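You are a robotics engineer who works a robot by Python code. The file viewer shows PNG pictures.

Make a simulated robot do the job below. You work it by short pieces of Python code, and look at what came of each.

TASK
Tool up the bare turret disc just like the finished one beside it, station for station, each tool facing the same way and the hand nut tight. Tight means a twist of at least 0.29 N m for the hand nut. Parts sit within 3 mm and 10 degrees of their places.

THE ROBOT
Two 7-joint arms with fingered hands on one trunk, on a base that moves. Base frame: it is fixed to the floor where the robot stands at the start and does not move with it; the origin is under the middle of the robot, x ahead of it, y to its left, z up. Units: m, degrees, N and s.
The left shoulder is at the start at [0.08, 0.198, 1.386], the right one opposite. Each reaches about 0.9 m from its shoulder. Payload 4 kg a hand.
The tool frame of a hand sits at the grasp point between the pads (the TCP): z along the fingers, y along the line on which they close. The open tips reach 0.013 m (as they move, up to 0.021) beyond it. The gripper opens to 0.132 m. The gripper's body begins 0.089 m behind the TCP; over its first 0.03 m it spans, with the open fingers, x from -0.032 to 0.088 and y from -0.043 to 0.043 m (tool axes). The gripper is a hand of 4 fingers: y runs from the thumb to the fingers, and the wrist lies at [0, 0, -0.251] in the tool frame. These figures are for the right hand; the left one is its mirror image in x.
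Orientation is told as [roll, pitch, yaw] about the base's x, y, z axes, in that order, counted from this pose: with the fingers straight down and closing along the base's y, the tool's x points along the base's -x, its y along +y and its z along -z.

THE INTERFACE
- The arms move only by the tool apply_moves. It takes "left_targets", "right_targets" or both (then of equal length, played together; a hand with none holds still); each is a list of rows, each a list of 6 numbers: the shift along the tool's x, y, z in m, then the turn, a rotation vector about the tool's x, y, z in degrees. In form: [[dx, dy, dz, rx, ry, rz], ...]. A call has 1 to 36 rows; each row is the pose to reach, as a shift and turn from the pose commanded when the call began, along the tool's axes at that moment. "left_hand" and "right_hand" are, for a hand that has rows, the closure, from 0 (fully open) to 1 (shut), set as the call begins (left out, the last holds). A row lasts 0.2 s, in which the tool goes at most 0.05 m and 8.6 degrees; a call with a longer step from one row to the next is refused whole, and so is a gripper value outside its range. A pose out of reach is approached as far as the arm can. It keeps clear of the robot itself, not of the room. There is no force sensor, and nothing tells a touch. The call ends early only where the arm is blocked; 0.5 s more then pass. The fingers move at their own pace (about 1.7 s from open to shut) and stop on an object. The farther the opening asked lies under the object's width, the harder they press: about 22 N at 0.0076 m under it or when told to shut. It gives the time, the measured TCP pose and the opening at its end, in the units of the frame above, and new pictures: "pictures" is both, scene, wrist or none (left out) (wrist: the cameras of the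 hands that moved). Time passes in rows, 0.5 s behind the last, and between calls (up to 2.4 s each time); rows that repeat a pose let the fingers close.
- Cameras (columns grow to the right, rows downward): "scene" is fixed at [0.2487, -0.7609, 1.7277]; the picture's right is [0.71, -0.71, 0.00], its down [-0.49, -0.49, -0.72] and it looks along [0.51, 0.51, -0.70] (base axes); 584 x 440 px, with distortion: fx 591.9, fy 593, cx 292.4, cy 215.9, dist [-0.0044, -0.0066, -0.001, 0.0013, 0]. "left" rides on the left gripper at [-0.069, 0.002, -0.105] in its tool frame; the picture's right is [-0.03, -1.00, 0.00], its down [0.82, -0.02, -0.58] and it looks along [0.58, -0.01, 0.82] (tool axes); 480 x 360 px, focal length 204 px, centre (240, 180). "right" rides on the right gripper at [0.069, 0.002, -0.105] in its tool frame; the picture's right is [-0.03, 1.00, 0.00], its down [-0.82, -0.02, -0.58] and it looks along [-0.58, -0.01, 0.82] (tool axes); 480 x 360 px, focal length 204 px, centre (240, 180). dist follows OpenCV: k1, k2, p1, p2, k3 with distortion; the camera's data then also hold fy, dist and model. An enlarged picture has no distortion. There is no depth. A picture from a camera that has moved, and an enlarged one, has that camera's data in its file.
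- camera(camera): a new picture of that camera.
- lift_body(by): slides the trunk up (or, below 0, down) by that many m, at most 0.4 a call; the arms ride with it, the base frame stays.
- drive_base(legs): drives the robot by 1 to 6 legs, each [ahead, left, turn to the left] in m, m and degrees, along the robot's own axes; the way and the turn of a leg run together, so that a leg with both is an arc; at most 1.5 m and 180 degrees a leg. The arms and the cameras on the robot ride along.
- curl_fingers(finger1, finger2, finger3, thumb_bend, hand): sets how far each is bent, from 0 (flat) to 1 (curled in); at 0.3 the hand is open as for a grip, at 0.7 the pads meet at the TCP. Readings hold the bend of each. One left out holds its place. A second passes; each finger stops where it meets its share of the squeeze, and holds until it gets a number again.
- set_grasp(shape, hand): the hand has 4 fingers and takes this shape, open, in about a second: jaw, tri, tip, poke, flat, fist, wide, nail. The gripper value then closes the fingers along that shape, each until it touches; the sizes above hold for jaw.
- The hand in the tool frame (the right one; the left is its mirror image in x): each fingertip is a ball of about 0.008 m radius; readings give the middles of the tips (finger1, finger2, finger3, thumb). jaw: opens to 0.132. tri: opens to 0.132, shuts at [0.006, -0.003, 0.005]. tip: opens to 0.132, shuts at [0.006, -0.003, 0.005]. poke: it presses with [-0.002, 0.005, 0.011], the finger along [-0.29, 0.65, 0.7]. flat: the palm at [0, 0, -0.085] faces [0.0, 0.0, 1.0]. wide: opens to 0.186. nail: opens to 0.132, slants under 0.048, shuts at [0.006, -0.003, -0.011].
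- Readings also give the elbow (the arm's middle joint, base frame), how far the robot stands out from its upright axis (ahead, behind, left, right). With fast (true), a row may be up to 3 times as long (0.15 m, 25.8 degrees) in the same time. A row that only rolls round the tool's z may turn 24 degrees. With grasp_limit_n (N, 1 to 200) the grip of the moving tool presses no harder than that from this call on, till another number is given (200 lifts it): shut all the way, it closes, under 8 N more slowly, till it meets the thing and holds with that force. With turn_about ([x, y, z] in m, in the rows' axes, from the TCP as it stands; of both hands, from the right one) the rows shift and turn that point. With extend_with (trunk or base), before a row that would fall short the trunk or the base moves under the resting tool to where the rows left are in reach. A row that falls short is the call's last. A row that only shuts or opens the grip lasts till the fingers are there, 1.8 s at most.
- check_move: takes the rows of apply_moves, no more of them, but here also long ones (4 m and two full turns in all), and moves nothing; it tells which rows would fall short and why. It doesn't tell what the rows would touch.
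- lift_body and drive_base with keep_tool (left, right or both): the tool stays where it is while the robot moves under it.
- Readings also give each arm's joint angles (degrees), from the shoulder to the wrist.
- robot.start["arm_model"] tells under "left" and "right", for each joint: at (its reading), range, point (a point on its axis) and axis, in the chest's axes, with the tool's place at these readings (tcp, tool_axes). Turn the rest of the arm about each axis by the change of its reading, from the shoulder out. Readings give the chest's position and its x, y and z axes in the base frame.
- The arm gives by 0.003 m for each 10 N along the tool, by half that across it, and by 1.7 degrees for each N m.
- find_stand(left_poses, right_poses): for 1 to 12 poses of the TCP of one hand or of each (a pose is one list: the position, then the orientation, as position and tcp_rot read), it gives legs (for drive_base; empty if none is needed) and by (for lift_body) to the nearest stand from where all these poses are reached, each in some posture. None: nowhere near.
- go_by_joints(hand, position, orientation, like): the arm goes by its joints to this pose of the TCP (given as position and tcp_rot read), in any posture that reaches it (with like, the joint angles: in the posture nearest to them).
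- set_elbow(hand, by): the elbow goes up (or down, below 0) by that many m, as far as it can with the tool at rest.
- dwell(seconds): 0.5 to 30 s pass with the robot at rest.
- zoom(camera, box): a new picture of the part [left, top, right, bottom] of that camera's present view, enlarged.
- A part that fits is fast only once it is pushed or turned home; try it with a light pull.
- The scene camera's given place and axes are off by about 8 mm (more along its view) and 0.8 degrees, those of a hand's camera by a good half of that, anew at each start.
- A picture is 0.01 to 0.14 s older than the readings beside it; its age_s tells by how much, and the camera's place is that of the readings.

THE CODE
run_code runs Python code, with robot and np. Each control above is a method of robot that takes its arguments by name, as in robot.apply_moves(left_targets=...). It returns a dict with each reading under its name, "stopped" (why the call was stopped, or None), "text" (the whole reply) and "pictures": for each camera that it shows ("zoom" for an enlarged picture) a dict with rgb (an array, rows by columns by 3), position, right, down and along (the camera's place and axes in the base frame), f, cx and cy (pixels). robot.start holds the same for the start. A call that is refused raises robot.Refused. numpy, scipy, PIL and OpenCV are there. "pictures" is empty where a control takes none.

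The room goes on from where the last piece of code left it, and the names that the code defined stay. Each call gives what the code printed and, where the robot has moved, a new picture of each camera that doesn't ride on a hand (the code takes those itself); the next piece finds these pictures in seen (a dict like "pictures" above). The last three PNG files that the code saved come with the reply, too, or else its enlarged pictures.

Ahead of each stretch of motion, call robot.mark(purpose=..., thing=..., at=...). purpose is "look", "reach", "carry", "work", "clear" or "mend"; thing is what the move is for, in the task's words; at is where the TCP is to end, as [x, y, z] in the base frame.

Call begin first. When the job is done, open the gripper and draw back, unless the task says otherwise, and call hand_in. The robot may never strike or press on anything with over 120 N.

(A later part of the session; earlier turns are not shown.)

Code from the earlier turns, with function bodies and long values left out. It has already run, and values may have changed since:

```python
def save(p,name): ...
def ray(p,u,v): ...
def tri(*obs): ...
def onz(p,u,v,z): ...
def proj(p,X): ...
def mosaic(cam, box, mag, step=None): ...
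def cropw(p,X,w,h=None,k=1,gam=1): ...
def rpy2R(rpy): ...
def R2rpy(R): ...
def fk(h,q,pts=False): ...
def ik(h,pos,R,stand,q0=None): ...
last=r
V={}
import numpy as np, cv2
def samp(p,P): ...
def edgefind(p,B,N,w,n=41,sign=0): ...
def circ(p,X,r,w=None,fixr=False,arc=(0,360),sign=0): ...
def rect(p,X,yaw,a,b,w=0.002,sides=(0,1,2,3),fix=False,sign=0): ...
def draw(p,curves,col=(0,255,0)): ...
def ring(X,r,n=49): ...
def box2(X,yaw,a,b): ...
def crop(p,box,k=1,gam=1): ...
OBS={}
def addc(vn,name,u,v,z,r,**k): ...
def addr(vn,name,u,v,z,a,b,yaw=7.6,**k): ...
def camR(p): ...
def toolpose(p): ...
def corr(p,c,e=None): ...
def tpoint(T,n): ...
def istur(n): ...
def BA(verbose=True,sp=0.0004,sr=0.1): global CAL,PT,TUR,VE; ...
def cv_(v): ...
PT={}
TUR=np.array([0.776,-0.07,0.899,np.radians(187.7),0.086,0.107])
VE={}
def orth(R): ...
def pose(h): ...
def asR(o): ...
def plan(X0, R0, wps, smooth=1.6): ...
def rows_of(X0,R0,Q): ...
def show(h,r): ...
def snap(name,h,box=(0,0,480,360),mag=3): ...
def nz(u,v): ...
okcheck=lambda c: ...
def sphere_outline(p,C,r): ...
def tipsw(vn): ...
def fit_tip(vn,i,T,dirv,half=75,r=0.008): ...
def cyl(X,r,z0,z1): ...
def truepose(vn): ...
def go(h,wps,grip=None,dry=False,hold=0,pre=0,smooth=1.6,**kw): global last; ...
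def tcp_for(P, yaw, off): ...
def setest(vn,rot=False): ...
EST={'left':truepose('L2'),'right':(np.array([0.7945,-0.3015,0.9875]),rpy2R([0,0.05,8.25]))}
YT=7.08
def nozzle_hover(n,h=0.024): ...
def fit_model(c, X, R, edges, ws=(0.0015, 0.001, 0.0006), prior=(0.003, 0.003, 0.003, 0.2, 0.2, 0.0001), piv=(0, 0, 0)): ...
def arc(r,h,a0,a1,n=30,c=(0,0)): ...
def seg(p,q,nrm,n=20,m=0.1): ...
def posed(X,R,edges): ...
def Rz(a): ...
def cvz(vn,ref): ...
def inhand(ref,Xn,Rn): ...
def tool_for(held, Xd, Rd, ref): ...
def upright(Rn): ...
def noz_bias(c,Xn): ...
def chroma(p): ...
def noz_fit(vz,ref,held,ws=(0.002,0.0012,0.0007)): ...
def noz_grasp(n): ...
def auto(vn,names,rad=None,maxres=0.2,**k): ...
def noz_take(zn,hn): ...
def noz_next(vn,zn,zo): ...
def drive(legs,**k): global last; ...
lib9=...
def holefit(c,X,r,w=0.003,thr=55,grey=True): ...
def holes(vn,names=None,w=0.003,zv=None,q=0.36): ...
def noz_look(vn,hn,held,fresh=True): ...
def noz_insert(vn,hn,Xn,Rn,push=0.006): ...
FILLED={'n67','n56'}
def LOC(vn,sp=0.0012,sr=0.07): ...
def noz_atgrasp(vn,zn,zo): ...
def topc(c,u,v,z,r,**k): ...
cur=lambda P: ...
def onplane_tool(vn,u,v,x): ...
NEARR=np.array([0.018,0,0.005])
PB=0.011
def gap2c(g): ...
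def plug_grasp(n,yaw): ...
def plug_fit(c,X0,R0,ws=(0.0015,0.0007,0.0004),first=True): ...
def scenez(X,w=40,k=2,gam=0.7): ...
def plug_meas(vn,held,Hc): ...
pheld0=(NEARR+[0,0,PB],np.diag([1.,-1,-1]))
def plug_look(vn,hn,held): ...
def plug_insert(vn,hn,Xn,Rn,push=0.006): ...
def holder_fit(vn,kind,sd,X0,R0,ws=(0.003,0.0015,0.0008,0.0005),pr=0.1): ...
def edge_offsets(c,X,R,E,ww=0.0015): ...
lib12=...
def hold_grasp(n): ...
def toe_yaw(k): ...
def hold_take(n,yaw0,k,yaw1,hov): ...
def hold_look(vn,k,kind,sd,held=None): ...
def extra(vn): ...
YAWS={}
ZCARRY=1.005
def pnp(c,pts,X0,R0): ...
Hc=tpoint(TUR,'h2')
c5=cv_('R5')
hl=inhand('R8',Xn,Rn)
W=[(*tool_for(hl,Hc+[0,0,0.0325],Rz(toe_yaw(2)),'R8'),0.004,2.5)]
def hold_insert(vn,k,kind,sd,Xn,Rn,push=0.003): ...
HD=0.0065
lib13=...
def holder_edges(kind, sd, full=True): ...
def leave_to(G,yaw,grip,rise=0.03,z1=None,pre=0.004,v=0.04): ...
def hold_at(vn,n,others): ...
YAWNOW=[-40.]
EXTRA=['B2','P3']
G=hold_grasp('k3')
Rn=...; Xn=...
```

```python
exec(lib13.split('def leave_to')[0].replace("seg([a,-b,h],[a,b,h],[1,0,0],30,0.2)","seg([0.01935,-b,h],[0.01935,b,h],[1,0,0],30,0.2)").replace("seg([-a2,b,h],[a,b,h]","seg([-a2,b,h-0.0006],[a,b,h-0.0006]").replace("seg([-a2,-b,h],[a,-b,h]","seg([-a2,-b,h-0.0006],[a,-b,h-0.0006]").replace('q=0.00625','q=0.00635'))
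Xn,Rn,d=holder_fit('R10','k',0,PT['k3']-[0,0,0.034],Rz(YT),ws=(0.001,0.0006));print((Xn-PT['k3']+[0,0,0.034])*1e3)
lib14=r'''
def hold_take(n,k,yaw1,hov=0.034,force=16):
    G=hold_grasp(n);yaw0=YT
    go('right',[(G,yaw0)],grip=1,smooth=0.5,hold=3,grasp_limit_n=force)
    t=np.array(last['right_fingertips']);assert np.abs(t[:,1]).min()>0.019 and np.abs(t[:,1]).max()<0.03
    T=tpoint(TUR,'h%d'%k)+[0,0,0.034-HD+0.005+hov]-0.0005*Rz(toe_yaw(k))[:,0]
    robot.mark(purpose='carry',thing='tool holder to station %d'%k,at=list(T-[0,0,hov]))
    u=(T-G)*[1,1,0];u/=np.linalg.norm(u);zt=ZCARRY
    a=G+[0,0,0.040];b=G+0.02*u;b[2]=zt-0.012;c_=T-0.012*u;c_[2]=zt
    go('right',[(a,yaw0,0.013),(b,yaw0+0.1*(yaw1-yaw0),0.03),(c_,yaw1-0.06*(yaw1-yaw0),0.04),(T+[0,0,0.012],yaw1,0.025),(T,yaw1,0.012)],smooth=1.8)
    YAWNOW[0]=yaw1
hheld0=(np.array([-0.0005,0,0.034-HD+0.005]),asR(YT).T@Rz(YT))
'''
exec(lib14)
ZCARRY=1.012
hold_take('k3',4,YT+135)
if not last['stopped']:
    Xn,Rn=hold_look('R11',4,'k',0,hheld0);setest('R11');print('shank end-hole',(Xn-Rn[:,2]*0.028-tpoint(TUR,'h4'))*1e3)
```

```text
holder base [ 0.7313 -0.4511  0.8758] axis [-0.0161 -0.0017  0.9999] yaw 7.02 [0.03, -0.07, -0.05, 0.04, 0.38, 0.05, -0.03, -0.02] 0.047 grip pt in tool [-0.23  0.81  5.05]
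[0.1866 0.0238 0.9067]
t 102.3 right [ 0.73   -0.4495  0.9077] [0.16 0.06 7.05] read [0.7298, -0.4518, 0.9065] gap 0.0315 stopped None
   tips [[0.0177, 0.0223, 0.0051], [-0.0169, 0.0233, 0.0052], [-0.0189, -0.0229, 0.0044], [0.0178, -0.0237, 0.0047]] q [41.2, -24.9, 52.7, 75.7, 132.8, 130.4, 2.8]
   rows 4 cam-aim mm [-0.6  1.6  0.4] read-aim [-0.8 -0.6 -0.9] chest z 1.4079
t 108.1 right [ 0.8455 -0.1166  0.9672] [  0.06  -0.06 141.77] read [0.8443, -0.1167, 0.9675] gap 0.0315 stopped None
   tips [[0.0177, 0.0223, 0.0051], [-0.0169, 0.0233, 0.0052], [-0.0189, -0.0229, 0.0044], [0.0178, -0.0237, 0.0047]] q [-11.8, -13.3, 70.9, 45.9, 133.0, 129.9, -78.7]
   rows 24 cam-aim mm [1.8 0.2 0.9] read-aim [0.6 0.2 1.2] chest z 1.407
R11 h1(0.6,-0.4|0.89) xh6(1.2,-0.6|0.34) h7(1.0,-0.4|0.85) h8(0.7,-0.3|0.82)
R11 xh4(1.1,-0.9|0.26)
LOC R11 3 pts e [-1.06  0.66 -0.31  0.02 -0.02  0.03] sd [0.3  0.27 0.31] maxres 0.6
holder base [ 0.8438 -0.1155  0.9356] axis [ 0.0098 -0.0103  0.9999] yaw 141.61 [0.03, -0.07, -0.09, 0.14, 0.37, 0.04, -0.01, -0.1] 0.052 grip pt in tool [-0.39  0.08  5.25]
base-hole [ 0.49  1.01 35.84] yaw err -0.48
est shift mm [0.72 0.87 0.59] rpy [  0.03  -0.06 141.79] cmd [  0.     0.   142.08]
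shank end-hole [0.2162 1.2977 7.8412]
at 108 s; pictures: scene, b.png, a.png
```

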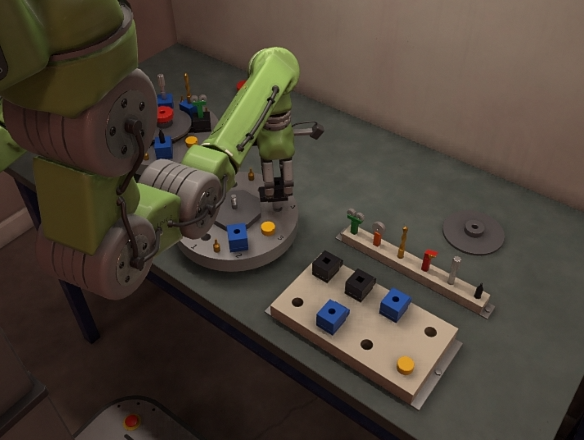

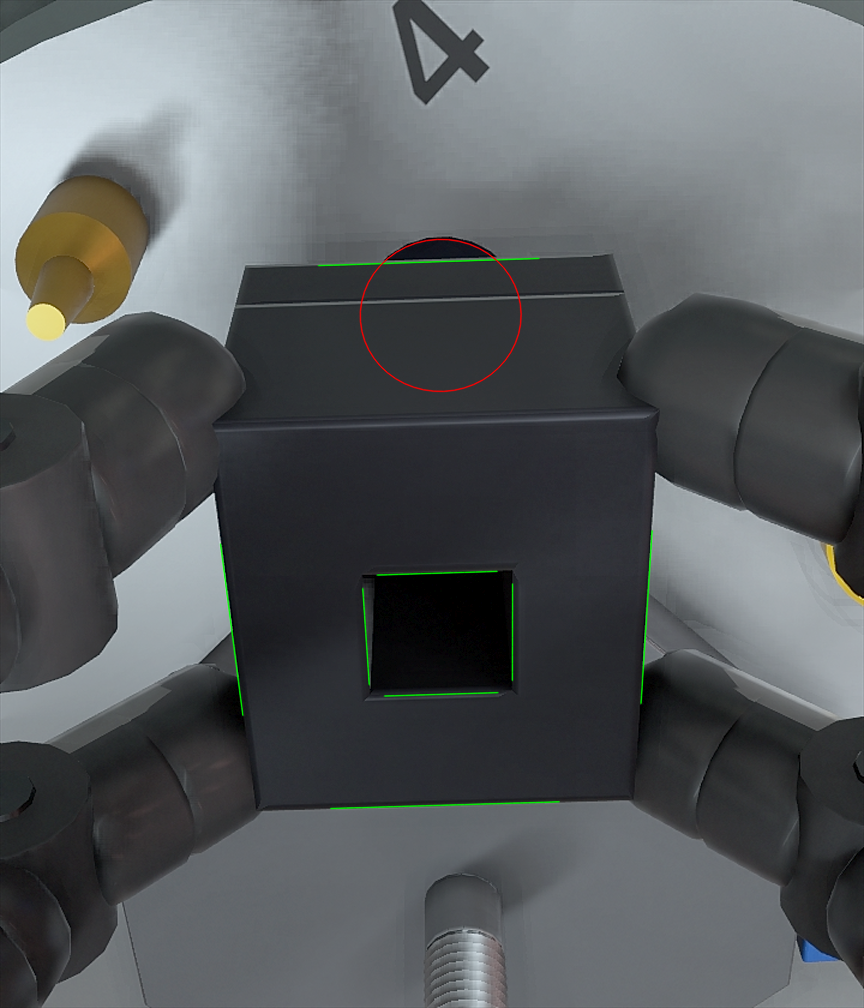

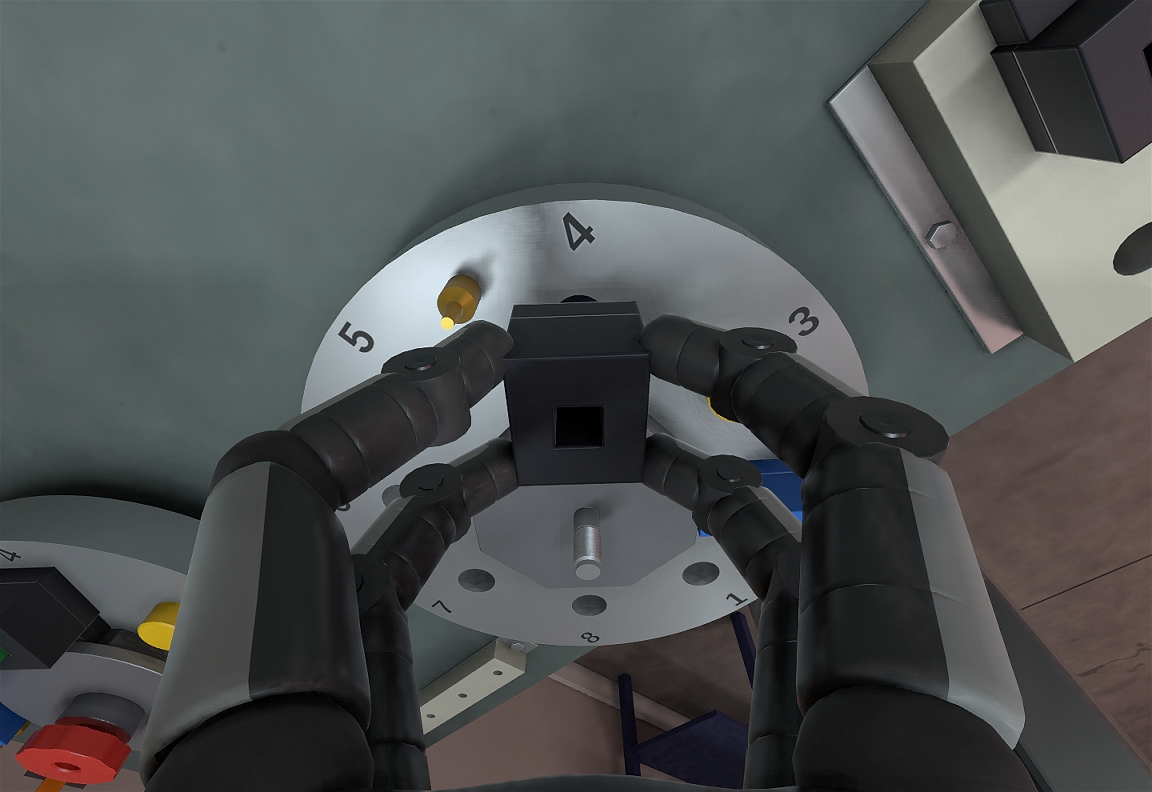

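```python
exec(lib9.split('def noz_look')[0].replace('ok=fr>q and cond>0.45','ok=fr>q and cond>(0.45 if zv is None else 0.25)'))
c=cvz('R10z','R10');E0=holder_edges('k',0)
Xk,Rk,rs,e=fit_model(c,PT['k3']-[0,0,0.034],Rz(YT),E0[1:4]+E0[6:],ws=(0.001,0.0006),prior=(0.003,0.003,1e-6,1e-6,1e-6,0.1));print((Xk-PT['k3'])*1e3,rs)
OFF={'k':edge_offsets(c,Xk,Rk,E0,0.0009)};print(OFF)
_he=holder_edges
def holder_edges(kind,sd):
    E=_he(kind,sd)
    if kind in OFF: E=[(B+N*o*1e-3,N,T_) for (B,N,T_),o in zip(E,OFF[kind])]
    if kind=='k': E=E[:4]+E[5:]
    return E
print('check');holder_fit('R10','k',0,PT['k3']-[0,0,0.034],Rz(YT),ws=(0.001,0.0006))
holes('R11',['h4'],zv='R11z',q=0.2);LOC('R11');setest('R11')
Xn,Rn,d=holder_fit('R11','k',0,Xn,Rn,ws=(0.001,0.0006));print('shank end-hole',(Xn-Rn[:,2]*0.028-tpoint(TUR,'h4'))*1e3)
```

```text
[  0.3634   0.0531 -33.9999] [0.08, 0.09, 0.0, 0.02, 0.03]
{'k': [0.39, 0.08, 0.09, 0.01, 0.51, 0.27, 0.02, 0.03]}
check
holder base [ 0.7314 -0.451   0.8748] axis [-0.     -0.0011  1.    ] yaw 7.08 [0.0, -0.0, 0.01, -0.0, -0.0, 0.0, 0.0] 0.016 grip pt in tool [-0.84  0.81  5.96]
R11 h4(0.1,-0.3|0.26)
LOC R11 4 pts e [-1.13  0.76 -0.35  0.01 -0.02  0.04] sd [0.25 0.23 0.3 ] maxres 0.6
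est shift mm [-0.06  0.11 -0.05] rpy [  0.03  -0.05 141.81] cmd [  0.     0.   142.08]
holder base [ 0.8436 -0.1153  0.9347] axis [-0.0037 -0.0002  1.    ] yaw 141.65 [0.01, -0.01, -0.01, 0.09, -0.0, 0.0, -0.13] 0.026 grip pt in tool [-0.99  0.09  6.16]
shank end-hole [0.4058 1.2289 6.8805]
at 108 s; pictures: none, as the robot has not moved
```

```python
exec(lib12.split('def hold_look')[1].split('def extra')[0].join(['def hold_look','']).replace("q=0.3)","q=0.2)").replace("Xn,Rn,d=holder_fit(vn,kind,sd,X+R@held[0],R@held[1])","Xn,Rn,d=holder_fit(vn,kind,sd,X+R@held[0],R@held[1],ws=(0.002,0.001,0.0006))"))
Xn,Rn=hold_insert('R11',4,'k',0,Xn,Rn)
```

```text
t 110.1 right [ 0.8444 -0.1167  0.9324] [ -0.14   0.16 142.41] read [0.8425, -0.1172, 0.9325] gap 0.0315 stopped None
   tips [[0.0177, 0.0223, 0.0051], [-0.0169, 0.0233, 0.0052], [-0.0189, -0.0229, 0.0044], [0.0178, -0.0237, 0.0047]] q [-11.7, -12.1, 64.7, 46.9, 137.0, 123.3, -75.2]
   rows 8 cam-aim mm [0.2 0.4 3.5] read-aim [-1.7 -0.1  3.6] chest z 1.4063
R11s h1(0.0,0.3|0.87) xh5(0.4,0.6|0.16) h7(-0.0,0.9|0.82) h8(-0.2,0.6|0.64)
LOC R11s 3 pts e [-0.68 -0.05 -0.53 -0.04  0.02 -0.02] sd [0.28 0.26 0.27] maxres 0.6
holder base [ 0.843  -0.1163  0.9   ] axis [-0.0001  0.0013  1.    ] yaw 142.33 [-0.0, 0.0, 0.01, -0.0, 0.0, -0.07, -0.01] 0.02 grip pt in tool [-0.93  0.1   5.9 ]
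base-hole [-0.34  0.25  0.21] yaw err 0.23
lag [-0.4329  0.3377  2.9499]
at 110 s; pictures: scene, b.png, a.png
```

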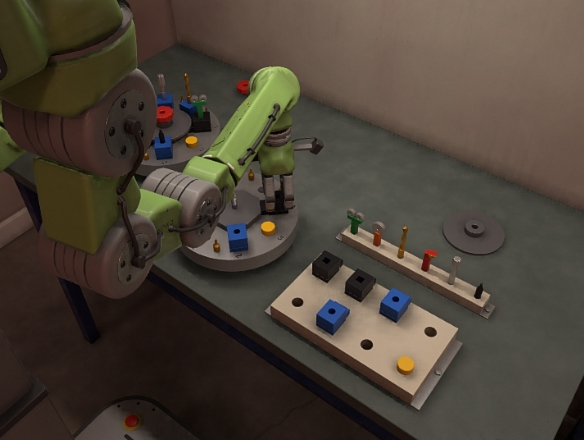

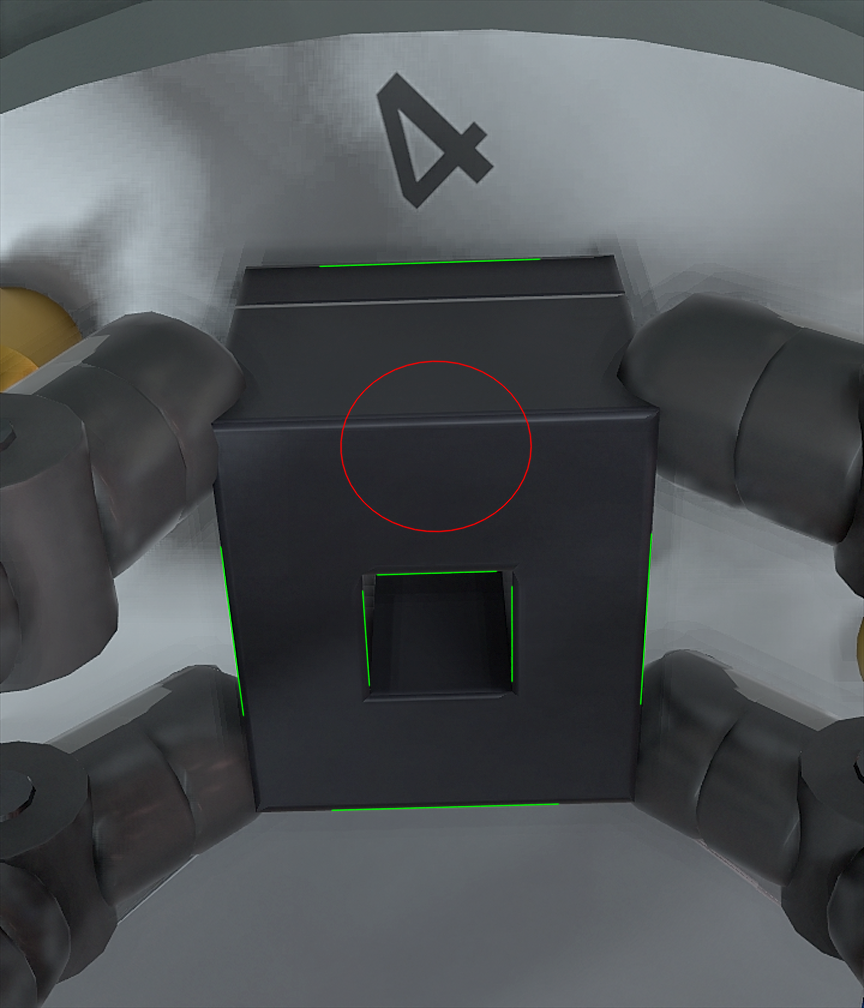

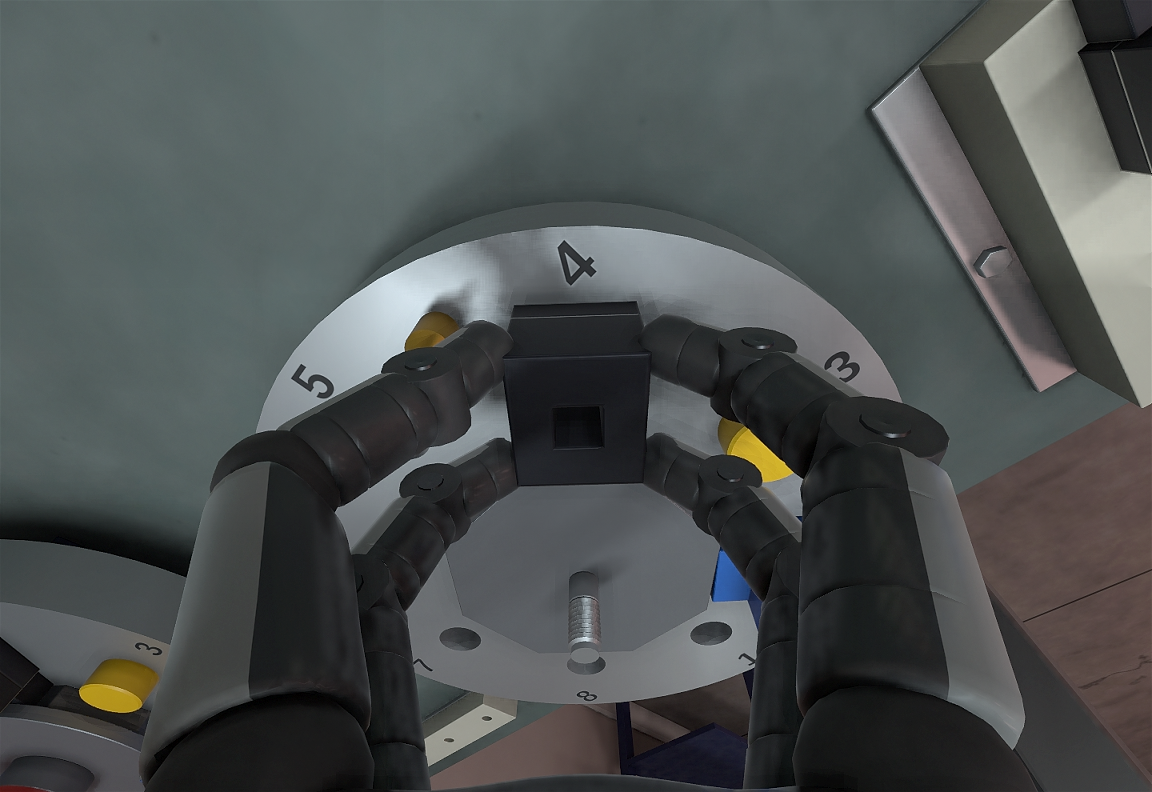

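```python
PT['K4']=Xn+Rn[:,2]*0.034;PT['K4'][2]=TUR[2]+0.034;YAWS['K4']=toe_yaw(4);EXTRA.append('K4')
y8=YT+135
G=plug_grasp('p2',y8)
robot.mark(purpose='reach',thing='blanking plug',at=list(G))
leave_to(G+[0,0,0.0005],y8,gap2c(0.0415),z1=0.98)
if not last['stopped']:
    snap('R12','right',(0,0,480,330),3);snap('R12z','right',(200,80,280,180),6)
    c=cv_('R12');VE['R12']=np.zeros(6)
    Xn,Rn,rs,e=plug_fit(cvz('R12z','R12'),PT['p2']-[0,0,0.014],Rz(y8+180));OBS['R12','p2']=proj(c,Xn+Rn[:,2]*0.014)
    auto('R12',['b2'],w=0.004,sign=1);LOC('R12');setest('R12')
    Xn,Rn=plug_meas('R12',inhand('R12',PT['p2']-[0,0,0.014],Rz(y8+180)),PT['p2']-[0,0,0.014])
```

```text
t 115.5 right [ 0.7272 -0.5153  0.892 ] [  0.06   0.03 142.33] read [0.7267, -0.5161, 0.8926] gap 0.0413 stopped None
   tips [[0.0186, 0.0291, 0.005], [-0.018, 0.0292, 0.0054], [-0.0173, -0.0292, 0.0049], [0.018, -0.028, 0.0051]] q [49.8, -25.4, 71.2, 47.2, 142.6, 113.6, -131.3]
   rows 19 cam-aim mm [ 0.8 -1.   0.6] read-aim [ 0.3 -1.8  1.3] chest z 1.4068
R12 b2 shift mm [ 0.44 -1.97] r 8.13 res 0.363 REJECTED
LOC R12 1 pts e [-1.3  -0.39  0.31 -0.   -0.   -0.  ] sd [0.43 0.37 1.11] maxres 0.1
est shift mm [-0.51 -1.38  0.96] rpy [  0.06   0.03 142.33] cmd [  0.     0.   142.08]
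plug base [ 0.7407 -0.5255  0.8752] axis [0.001  0.0011 1.    ] [0.0, 0.01, 0.0, -0.01] 0.019 pinch in tool [17.74 -1.33  6.1 ] base-hole [ 0.13 -0.13  0.36]
at 116 s; pictures: scene, b.png
```

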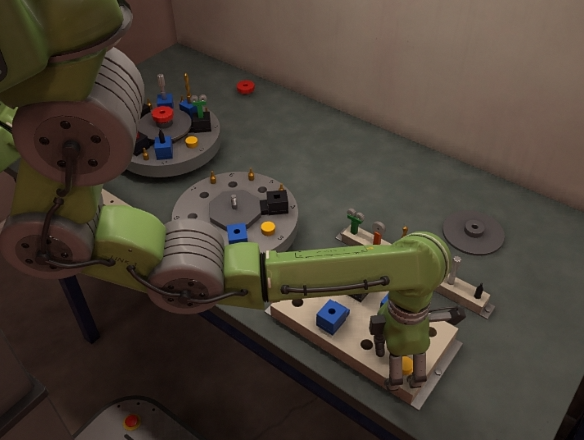

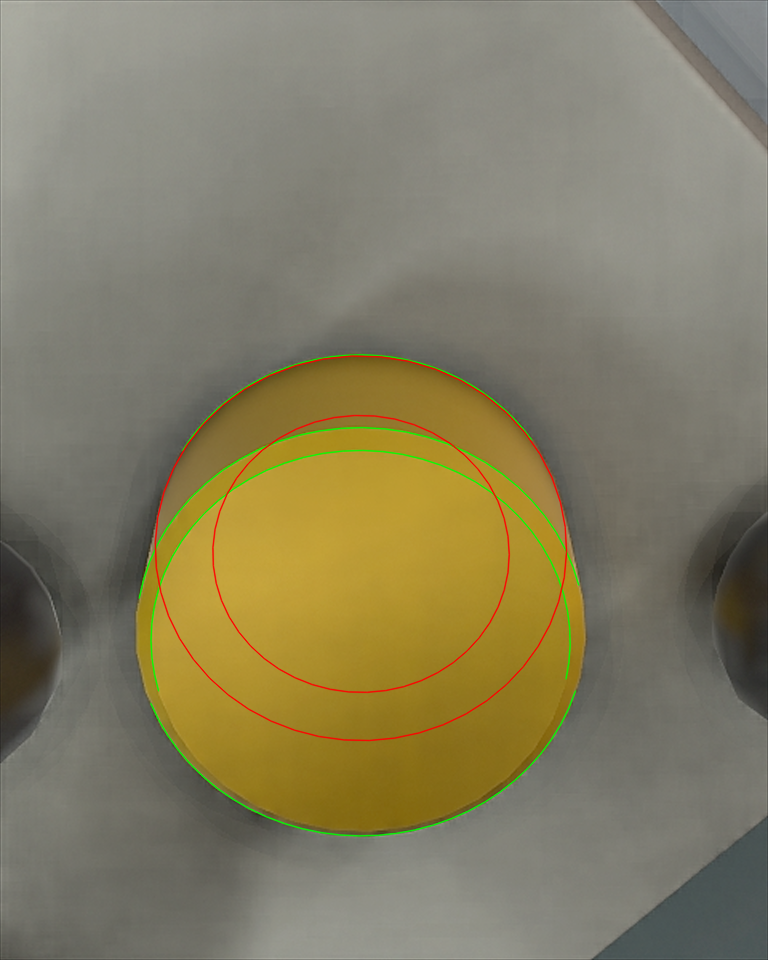

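```python
G=plug_grasp('p2',y8)
go('right',[(G,y8)],grip=1,smooth=0.5,hold=3,grasp_limit_n=18)
t=np.array(last['right_fingertips']);assert t[0,1]-t[3,1]>0.03
Hc=tpoint(TUR,'h8');T=tcp_for(Hc+[0,0,PB+0.0195],y8,NEARR)
robot.mark(purpose='carry',thing='blanking plug',at=list(T-[0,0,0.0195]))
go('right',[(G+[0,0,0.024],y8,0.012),([G[0]-0.003,G[1]+0.03,0.965],y8,0.032),([0.705,-0.2,0.988],y8,0.042),([T[0],T[1]-0.03,0.985],y8,0.042),(T+[0,0,0.015],y8,0.025),(T,y8,0.012)],smooth=1.8)
if not last['stopped']:
    Xn,Rn=plug_look('R13','h8',pheld0);setest('R13');save(crop(V['R13'],[0,0,1440,990],0.8,0.8),'a.png')
```

```text
t 116.8 right [ 0.7262 -0.5136  0.8904] [  0.01   0.04 142.25] read [0.7251, -0.5143, 0.8894] gap 0.0211 stopped None
   tips [[0.018, 0.0236, 0.0054], [-0.0176, 0.0144, 0.0054], [-0.0176, -0.0137, 0.0049], [0.0179, -0.0202, 0.0053]] q [49.6, -25.6, 71.0, 47.3, 142.7, 113.3, -130.9]
   rows 4 cam-aim mm [-0.2  0.6 -0.4] read-aim [-1.3 -0.  -1.4] chest z 1.4068
t 118.8 right [ 0.7236 -0.4798  0.9579] [  0.08   0.29 142.32] read [0.7232, -0.4788, 0.9561] gap 0.0145 stopped stopped in row 7 (right hand): the arm was blocked (arm near the robot's body); the commanded pose is now the measured one
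   tips [[0.0173, 0.0197, 0.0053], [-0.0185, 0.0048, 0.0045], [-0.0176, -0.0045, 0.0045], [0.0179, -0.0167, 0.004]] q [45.6, -35.4, 81.1, 58.8, 132.1, 131.3, -137.6]
   rows 20 cam-aim mm [  33.6 -482.5   22.7] read-aim [  33.1 -481.5   20.8] chest z 1.3958
time: 118.8
left_position: [0.6552, 0.187, 0.9959]
left_tcp_rot: [0.0, -0.4, 97.4]
left_finger_gap: 0.0322
left_shape: tri
left_bend: [0.6, 0.61, 0.61, 0.6]
left_fingertips: [[-0.0179, 0.0236, 0.0049], [0.0184, 0.0233, 0.0052], [0.0183, -0.0229, 0.0043], [-0.0192, -0.0243, 0.0048]]
left_joint angles: [4.0, -45.4, 71.7, 90.2, 111.1, 157.8, -73.5]
left_elbow: [0.3702, 0.1226, 1.1451]
right_position: [0.7232, -0.4788, 0.9561]
right_tcp_rot: [0.1, 0.3, 142.4]
right_finger_gap: 0.0145
right_shape: jaw
right_bend: [0.63, 0.71, 0.71, 0.63]
right_fingertips: [[0.0173, 0.0197, 0.0053], [-0.0185, 0.0048, 0.0045], [-0.0176, -0.0045, 0.0045], [0.0179, -0.0167, 0.004]]
right_joint angles: [45.6, -35.4, 81.1, 58.8, 132.1, 131.3, -137.6]
right_elbow: [0.4781, -0.2949, 1.166]
right joints allow a turn about the tool's z of: [330.0, -40.0]
trunk travel left (down, up): [-0.805, 0.035]
robot x, y, heading: [0.3326, -0.0787, 8.2]
stands out: [0.422, 0.275, 0.31, 0.528]
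chest position: [0.335, -0.0813, 1.3958]
chest axes: [[0.9896, 0.1437, -0.0014], [-0.1437, 0.9896, 0.0013], [0.0015, -0.0011, 1.0]]
stopped in row 7 (right hand): the arm was blocked (arm near the robot's body); the commanded pose is now the measured one
at 119 s; pictures: scene
```

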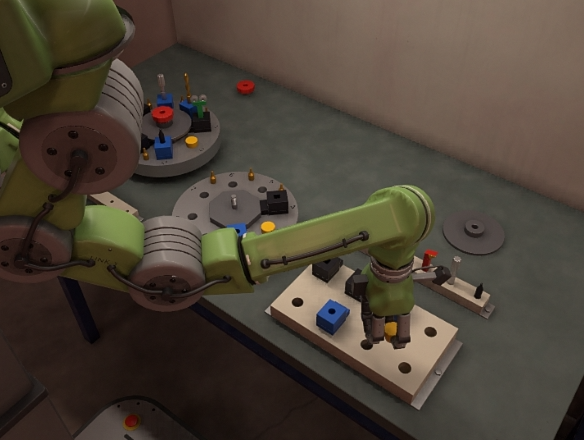

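```python
def stand(): 
    A=np.array(last['chest axes']);return (*last['chest position'][:2],np.degrees(np.arctan2(A[0,1],A[0,0])),last['chest position'][2])
def sim(h,Q,q=None,every=2):
    q=np.array(last[h+'_joint angles'] if q is None else q);st=stand()
    for i,r in enumerate(Q):
        q,e=ik(h,r[:3],rpy2R(r[3:]),st,q);_,_,PP=fk(h,q,True)
        if i%every==0 or i==len(Q)-1: print('  ',i,r[:3].round(3),q.round(0),round(e,1),'j3pt',PP[2].round(3))
X,R=pose('right');EST['right']=((X+np.array(last['right_position']))/2,rpy2R([0.1,0.3,142.3]))
W=[([0.775,-0.42,0.957],y8,0.03),([0.765,-0.28,0.965],y8,0.035),([0.735,-0.19,0.984],y8,0.04),([T[0]+0.005,T[1]-0.03,0.982],y8,0.04),(T+[0,0,0.015],y8,0.025),(T,y8,0.012)]
Q=go('right',W,dry=True,smooth=2);sim('right',Q)
```

```text
19 rows every row is in reach
right fingertips at the last pose, as now bent (base frame): [[0.69, -0.024, 0.929], [0.671, 0.01, 0.929], [0.677, 0.018, 0.929], [0.713, 0.005, 0.93]]
   0 [ 0.728 -0.474  0.957] [  44.  -35.   81.   59.  132.  131. -136.] 0.0 j3pt [ 0.009 -0.13  -0.138]
   2 [ 0.761 -0.436  0.957] [  36.  -32.   79.   58.  131.  132. -129.] 0.0 j3pt [ 0.006 -0.144 -0.142]
   4 [ 0.772 -0.378  0.959] [  27.  -35.   79.   62.  130.  134. -121.] 0.0 j3pt [-0.007 -0.153 -0.138]
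   6 [ 0.767 -0.311  0.963] [  16.  -40.   79.   68.  129.  136. -111.] 0.0 j3pt [-0.025 -0.167 -0.129]
   8 [ 0.752 -0.242  0.973] [   4.  -44.   80.   73.  126.  140. -102.] 0.0 j3pt [-0.037 -0.189 -0.121]
   10 [ 0.73  -0.17   0.983] [-10. -45.  80.  76. 123. 144. -91.] 0.0 j3pt [-0.039 -0.217 -0.119]
   12 [ 0.712 -0.096  0.983] [-24. -40.  77.  75. 121. 146. -79.] 0.0 j3pt [-0.02  -0.24  -0.129]
   14 [ 0.696 -0.029  0.976] [-34. -31.  71.  71. 122. 146. -68.] 0.0 j3pt [ 0.007 -0.245 -0.144]
   16 [0.69  0.001 0.948] [-38. -24.  63.  70. 126. 140. -59.] 0.0 j3pt [ 0.024 -0.24  -0.153]
   18 [0.69  0.003 0.935] [-39. -23.  60.  71. 128. 137. -57.] 0.0 j3pt [ 0.027 -0.238 -0.154]
at 119 s; pictures: scene
```

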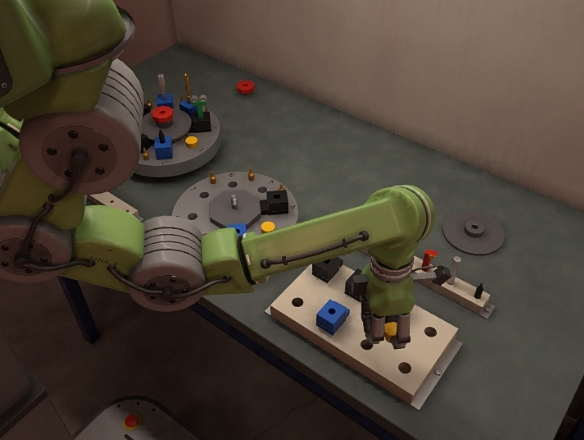

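```python
robot.mark(purpose='carry',thing='blanking plug',at=list(T-[0,0,0.0195]))
go('right',W,smooth=2)
if not last['stopped']:
    Xn,Rn=plug_look('R13','h8',pheld0);setest('R13');save(crop(V['R13'],[0,0,1440,990],0.8,0.8),'a.png')
```

```text
t 121.3 right [ 0.7644 -0.3052  0.9637] [  0.11   0.16 142.38] read [0.7645, -0.3068, 0.9638] gap 0.0135 stopped stopped in row 9 (right hand): the arm was blocked (arm near the robot's body); the commanded pose is now the measured one
   tips [[0.0173, 0.0197, 0.0053], [-0.0185, 0.0048, 0.0045], [-0.0176, -0.0045, 0.0045], [0.0183, -0.018, 0.005]] q [15.6, -39.2, 77.1, 71.5, 125.1, 140.8, -114.3]
   rows 19 cam-aim mm [  74.3 -308.    28.4] read-aim [  74.4 -309.5   28.5] chest z 1.3884
time: 121.3
left_position: [0.655, 0.1876, 0.9959]
left_tcp_rot: [0.0, -0.4, 97.4]
left_finger_gap: 0.0322
left_shape: tri
left_bend: [0.6, 0.61, 0.61, 0.6]
left_fingertips: [[-0.0179, 0.0236, 0.0049], [0.0184, 0.0233, 0.0052], [0.0183, -0.0229, 0.0043], [-0.0192, -0.0243, 0.0048]]
left_joint angles: [4.0, -46.7, 74.5, 89.1, 109.9, 159.1, -74.7]
left_elbow: [0.3709, 0.1239, 1.1398]
right_position: [0.7645, -0.3068, 0.9638]
right_tcp_rot: [0.2, 0.2, 142.3]
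right_finger_gap: 0.0135
right_shape: jaw
right_bend: [0.63, 0.71, 0.71, 0.63]
right_fingertips: [[0.0173, 0.0197, 0.0053], [-0.0185, 0.0048, 0.0045], [-0.0176, -0.0045, 0.0045], [0.0183, -0.018, 0.005]]
right_joint angles: [15.6, -39.2, 77.1, 71.5, 125.1, 140.8, -114.3]
right_elbow: [0.4642, -0.2678, 1.1457]
right joints allow a turn about the tool's z of: [300.0, -20.0]
trunk travel left (down, up): [-0.797, 0.043]
robot x, y, heading: [0.3326, -0.0788, 8.2]
stands out: [0.467, 0.275, 0.311, 0.363]
chest position: [0.3336, -0.0796, 1.3884]
chest axes: [[0.9896, 0.1437, -0.0012], [-0.1437, 0.9896, 0.0006], [0.0012, -0.0005, 1.0]]
stopped in row 9 (right hand): the arm was blocked (arm near the robot's body); the commanded pose is now the measured one
at 121 s; pictures: scene
```

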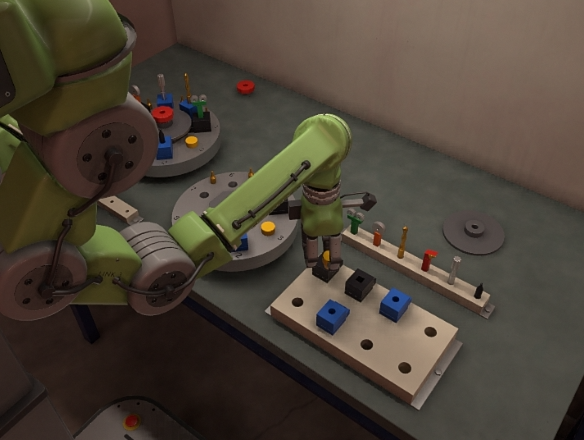

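```python
def resync(h,rpy=None):
    X,R=pose(h);e=R2rpy(R) if rpy is None else rpy;EST[h]=((X+np.array(last[h+'_position']))/2,rpy2R(e))
robot.mark(purpose='mend',thing='blanking plug (room for the arm)',at=[0.7645,-0.306,0.994])
last=robot.lift_body(by=0.03);print(last['stopped'],last['chest position'],last['right_position'],last['left_position'])
resync('right');resync('left')
W=[([0.755,-0.19,0.984],y8,0.028),([T[0]+0.008,T[1]-0.03,0.982],y8,0.032),(T+[0,0,0.015],y8,0.025),(T,y8,0.012)]
robot.mark(purpose='carry',thing='blanking plug',at=list(T-[0,0,0.0195]))
go('right',W,smooth=2)
if not last['stopped']:
    Xn,Rn=plug_look('R13','h8',pheld0);setest('R13');save(crop(V['R13'],[0,0,1440,990],0.8,0.8),'a.png')
```

```text
None [0.3344, -0.0789, 1.415] [0.7652, -0.3058, 0.9925] [0.6539, 0.1874, 1.0254]
t 126.4 right [0.6924 0.0031 0.9357] [ -0.06  -0.01 141.81] read [0.6905, 0.0025, 0.9367] gap 0.0125 stopped None
   tips [[0.0173, 0.0197, 0.0053], [-0.0185, 0.0048, 0.0045], [-0.0176, -0.0045, 0.0045], [0.0183, -0.018, 0.005]] q [-38.5, -20.3, 52.1, 74.7, 129.2, 135.5, -55.8]
   rows 15 cam-aim mm [2.3 0.4 0.4] read-aim [ 0.4 -0.2  1.4] chest z 1.4154
R13 h1(1.2,-0.4|0.99) h7(1.4,-0.3|1.00)
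R13 
LOC R13 2 pts e [-1.36  0.34 -0.26  0.01 -0.    0.03] sd [0.08 0.09 0.15] maxres 0.2
plug base [ 0.7062 -0.0097  0.9208] axis [0.0141 0.0089 0.9999] [-0.02, 0.0, -0.01, -0.0] 0.027 pinch in tool [20.16  0.83  3.63] base-hole [ 1.9  -1.39 21.05]
est shift mm [0.91 0.75 0.18] rpy [ -0.07  -0.02 141.84] cmd [  0.     0.   142.08]
at 126 s; pictures: scene, b.png, a.png
```

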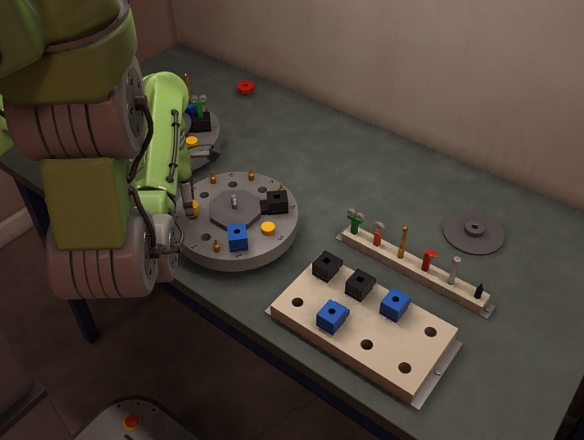

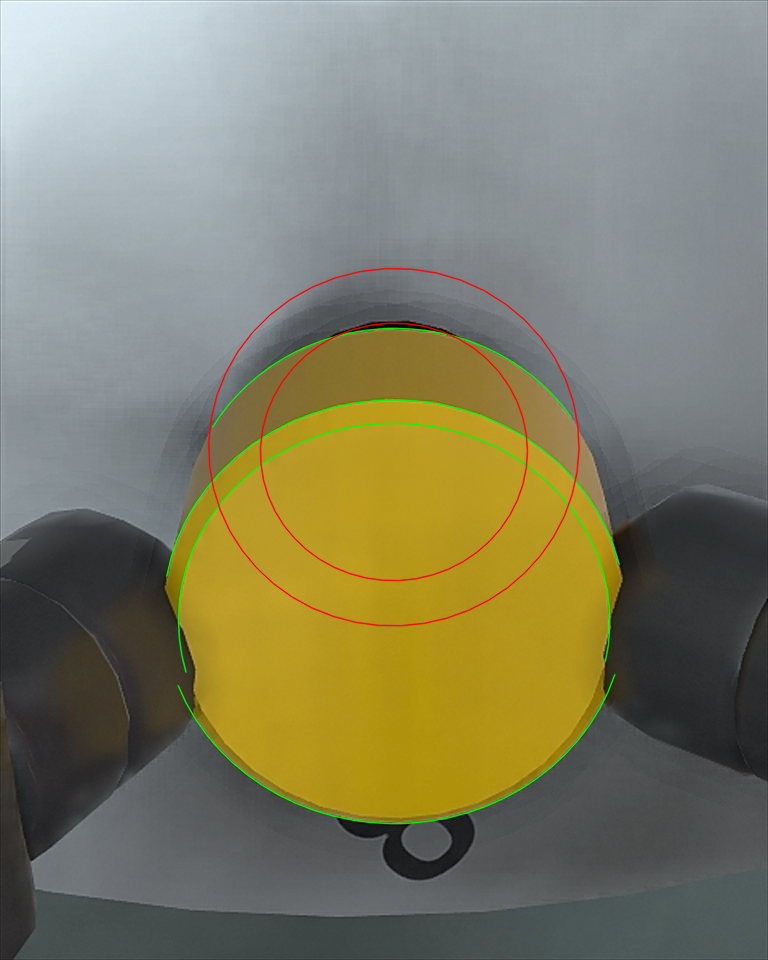

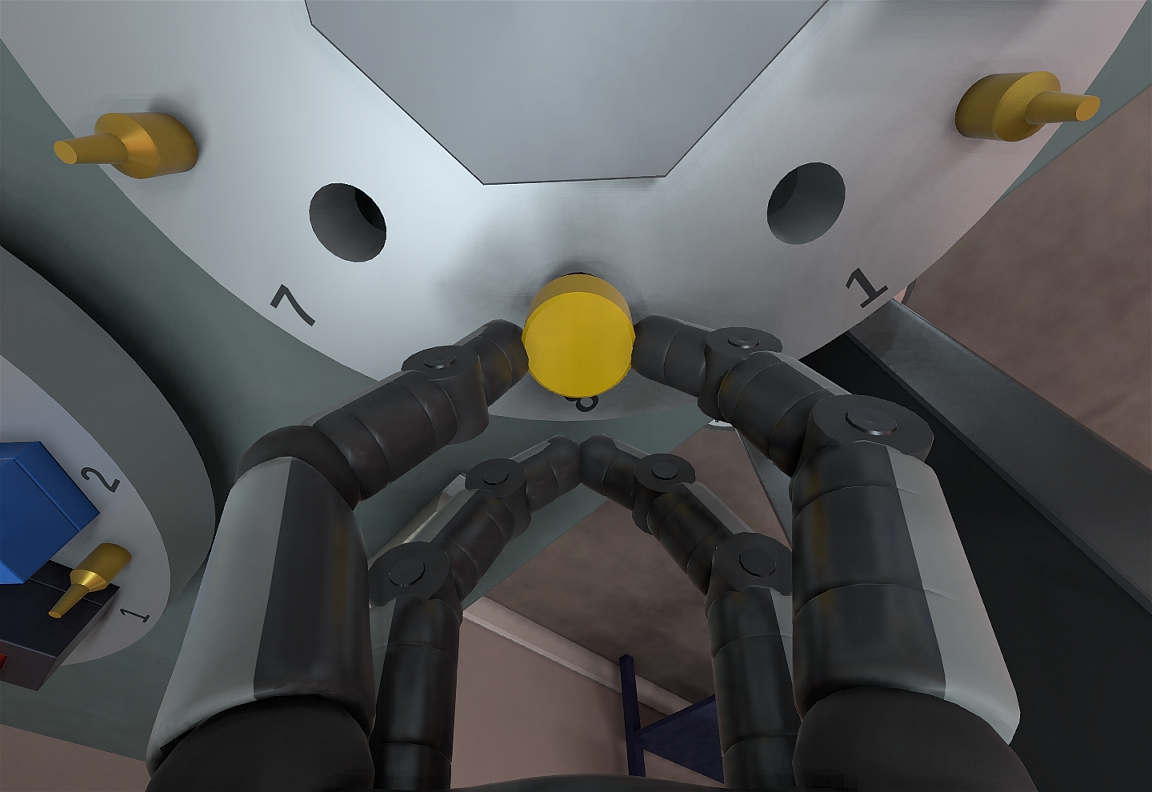

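```python
Xn,Rn=plug_insert('R13','h8',Xn,Rn)
```

```text
t 128.5 right [0.6891 0.0047 0.9121] [ -1.26   0.28 141.86] read [0.6884, 0.0047, 0.9136] gap 0.0141 stopped None
   tips [[0.0175, 0.0204, 0.0031], [-0.0185, 0.0048, 0.0045], [-0.0176, -0.0045, 0.0045], [0.0183, -0.018, 0.005]] q [-39.0, -19.5, 47.3, 76.3, 133.4, 129.0, -51.1]
   rows 8 cam-aim mm [ 0.2 -0.1  3.8] read-aim [-0.5 -0.   5.3] chest z 1.4168
R13s h1(0.8,0.4|1.00) h7(0.1,-0.6|1.00)
LOC R13s 2 pts e [-0.26 -0.09  1.17  0.   -0.    0.02] sd [0.07 0.07 0.13] maxres 0.2
plug base [ 0.7043 -0.0085  0.8996] axis [ 0.004  -0.0026  1.    ] [-0.0, 0.01, -0.01, -0.01] 0.024 pinch in tool [20.33  0.82  2.83] base-hole [ 0.03 -0.21 -0.22]
lag [-0.0666 -0.1595  4.9926]
at 128 s; pictures: scene, b.png
```

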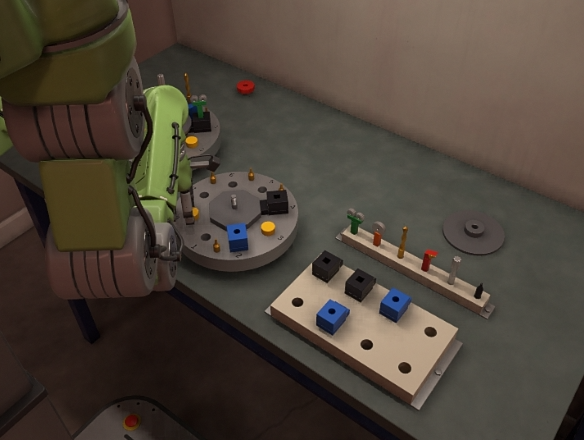

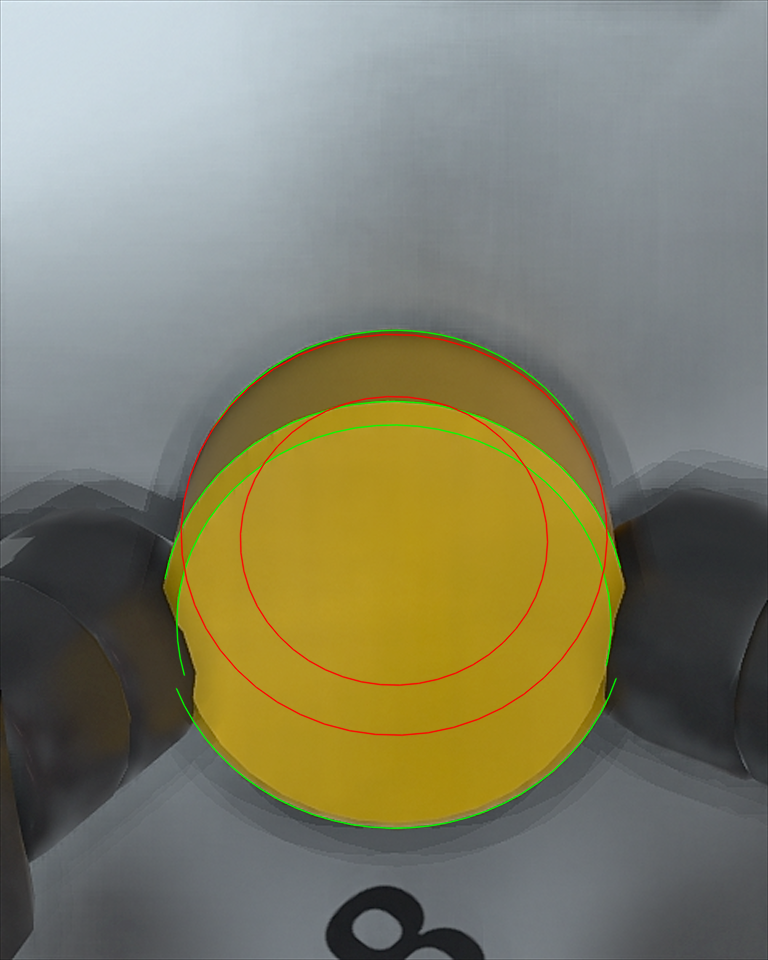

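```python
PT['P8']=tpoint(TUR,'h8')+[0,0,0.014];EXTRA.append('P8')
G=hold_grasp('k1')
robot.mark(purpose='reach',thing='black tool holder',at=list(G))
leave_to(G,YT,gap2c(0.050),rise=0.045,z1=0.975,pre=0.006,v=0.032)
if not last['stopped']: Xn,Rn=hold_at('R14','k1',[])
```

```text
t 137.5 right [ 0.8013 -0.2936  0.9071] [ 0.22 -0.42  6.77] read [0.8034, -0.2935, 0.907] gap 0.05 stopped None
   tips [[0.0188, 0.0325, 0.0066], [-0.0179, 0.0325, 0.0052], [-0.0187, -0.0329, 0.0052], [0.0184, -0.0337, 0.0066]] q [13.3, -9.8, 28.2, 88.9, 128.9, 136.4, 26.9]
   rows 26 cam-aim mm [-0.5 -2.6 -0.2] read-aim [ 1.6 -2.5 -0.3] chest z 1.4162
R14 k1 shift mm [-1.23  0.31] r 6.25 res 0.044 
R14 
LOC R14 1 pts e [ 0.85 -0.37  0.53  0.    0.   -0.  ] sd [0.72 0.15 1.04] maxres 0.1
est shift mm [ 0.34 -2.95  0.31] rpy [ 0.22 -0.42  6.77] cmd [0.   0.   7.08]
holder base [ 0.8022 -0.2909  0.8755] axis [ 0.0015 -0.0022  1.    ] yaw 7.06 [-0.01, 0.01, 0.01, -0.01, 0.0, -0.01, 0.0] 0.018 grip pt in tool [-0.42  2.86  6.19]
vs map [-0.0715 -0.0338  0.6325]
at 138 s; pictures: scene, b.png
```

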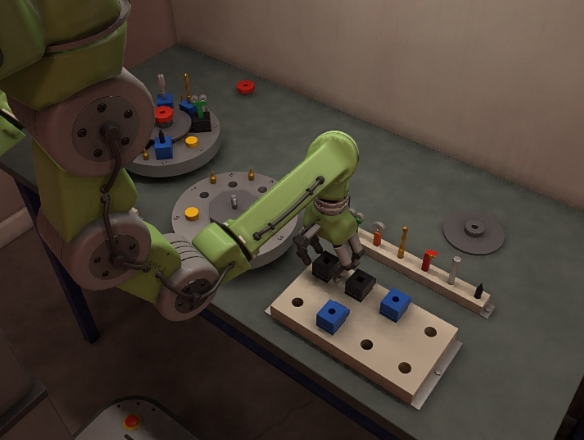

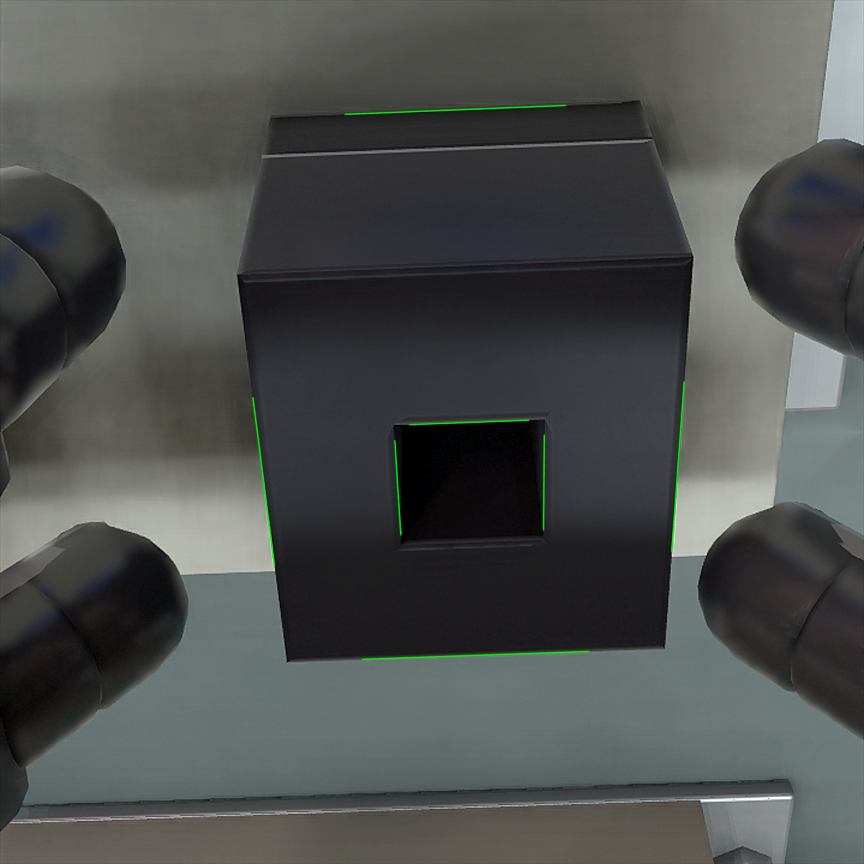

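```python
exec(lib14.replace("yaw1-0.06*(yaw1-yaw0),0.04)","yaw1-0.06*(yaw1-yaw0),0.032)").replace("(G,yaw0)],grip=1,smooth=0.5,hold=3","(G,yaw0)],grip=1,smooth=0.3,hold=3"))
def est_from(Xn,Xmap):
    EST['right']=(EST['right'][0]+(Xmap-Xn),EST['right'][1])
est_from(Xn,PT['k1']-[0,0,0.034]+0.0003*Rz(YT)[:,0])
ZCARRY=1.008
hold_take('k1',1,YT)
if not last['stopped']:
    Xn,Rn=hold_look('R15',1,'k',0,hheld0);setest('R15');print('shank end-hole',(Xn-Rn[:,2]*0.028-tpoint(TUR,'h1'))*1e3)
```

```text
t 139.4 right [ 0.8001 -0.2909  0.9077] [ 0.09 -0.41  6.85] read [0.7997, -0.2906, 0.9077] gap 0.0298 stopped None
   tips [[0.0179, 0.0228, 0.0044], [-0.0181, 0.0229, 0.0056], [-0.0173, -0.0228, 0.0048], [0.0182, -0.0233, 0.0054]] q [12.7, -10.1, 28.3, 89.3, 128.7, 136.6, 27.3]
   rows 4 cam-aim mm [-1.7  0.1  0.4] read-aim [-2.1  0.4  0.4] chest z 1.4162
t 143.6 right [ 0.6842 -0.0714  0.9656] [-0.05 -0.14  6.81] read [0.6842, -0.071, 0.9662] gap 0.0299 stopped None
   tips [[0.0179, 0.0228, 0.0044], [-0.0181, 0.0229, 0.0056], [-0.0173, -0.0228, 0.0048], [0.0182, -0.0233, 0.0054]] q [-30.0, -31.4, 53.9, 87.3, 124.8, 141.5, 66.3]
   rows 16 cam-aim mm [-1.7  2.  -0.7] read-aim [-1.7  2.4 -0.1] chest z 1.4321
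R15 h5(-0.1,-0.7|0.76) h6(0.0,-0.5|0.82) xh7(-0.1,-0.3|0.35)
R15 xh1(-0.5,-0.7|0.16)
   K4 [-0.1 -1.2]LOC R15 3 pts e [ 0.87  0.85 -0.55 -0.03 -0.    0.02] sd [0.38 0.23 0.32] maxres 0.7
holder base [ 0.6864 -0.0703  0.9325] axis [0.0079 0.0043 1.    ] yaw 6.74 [0.01, -0.01, 0.0, 0.04, 0.0, -0.0, -0.04] 0.024 grip pt in tool [-1.51  0.13  6.54]
base-hole [-0.01  3.   32.71] yaw err -0.36
est shift mm [-0.8   2.87 -1.26] rpy [-0.09 -0.14  6.83] cmd [0.   0.   7.08]
shank end-hole [-0.2284  2.8754  4.7092]
at 144 s; pictures: scene, b.png, a.png
```

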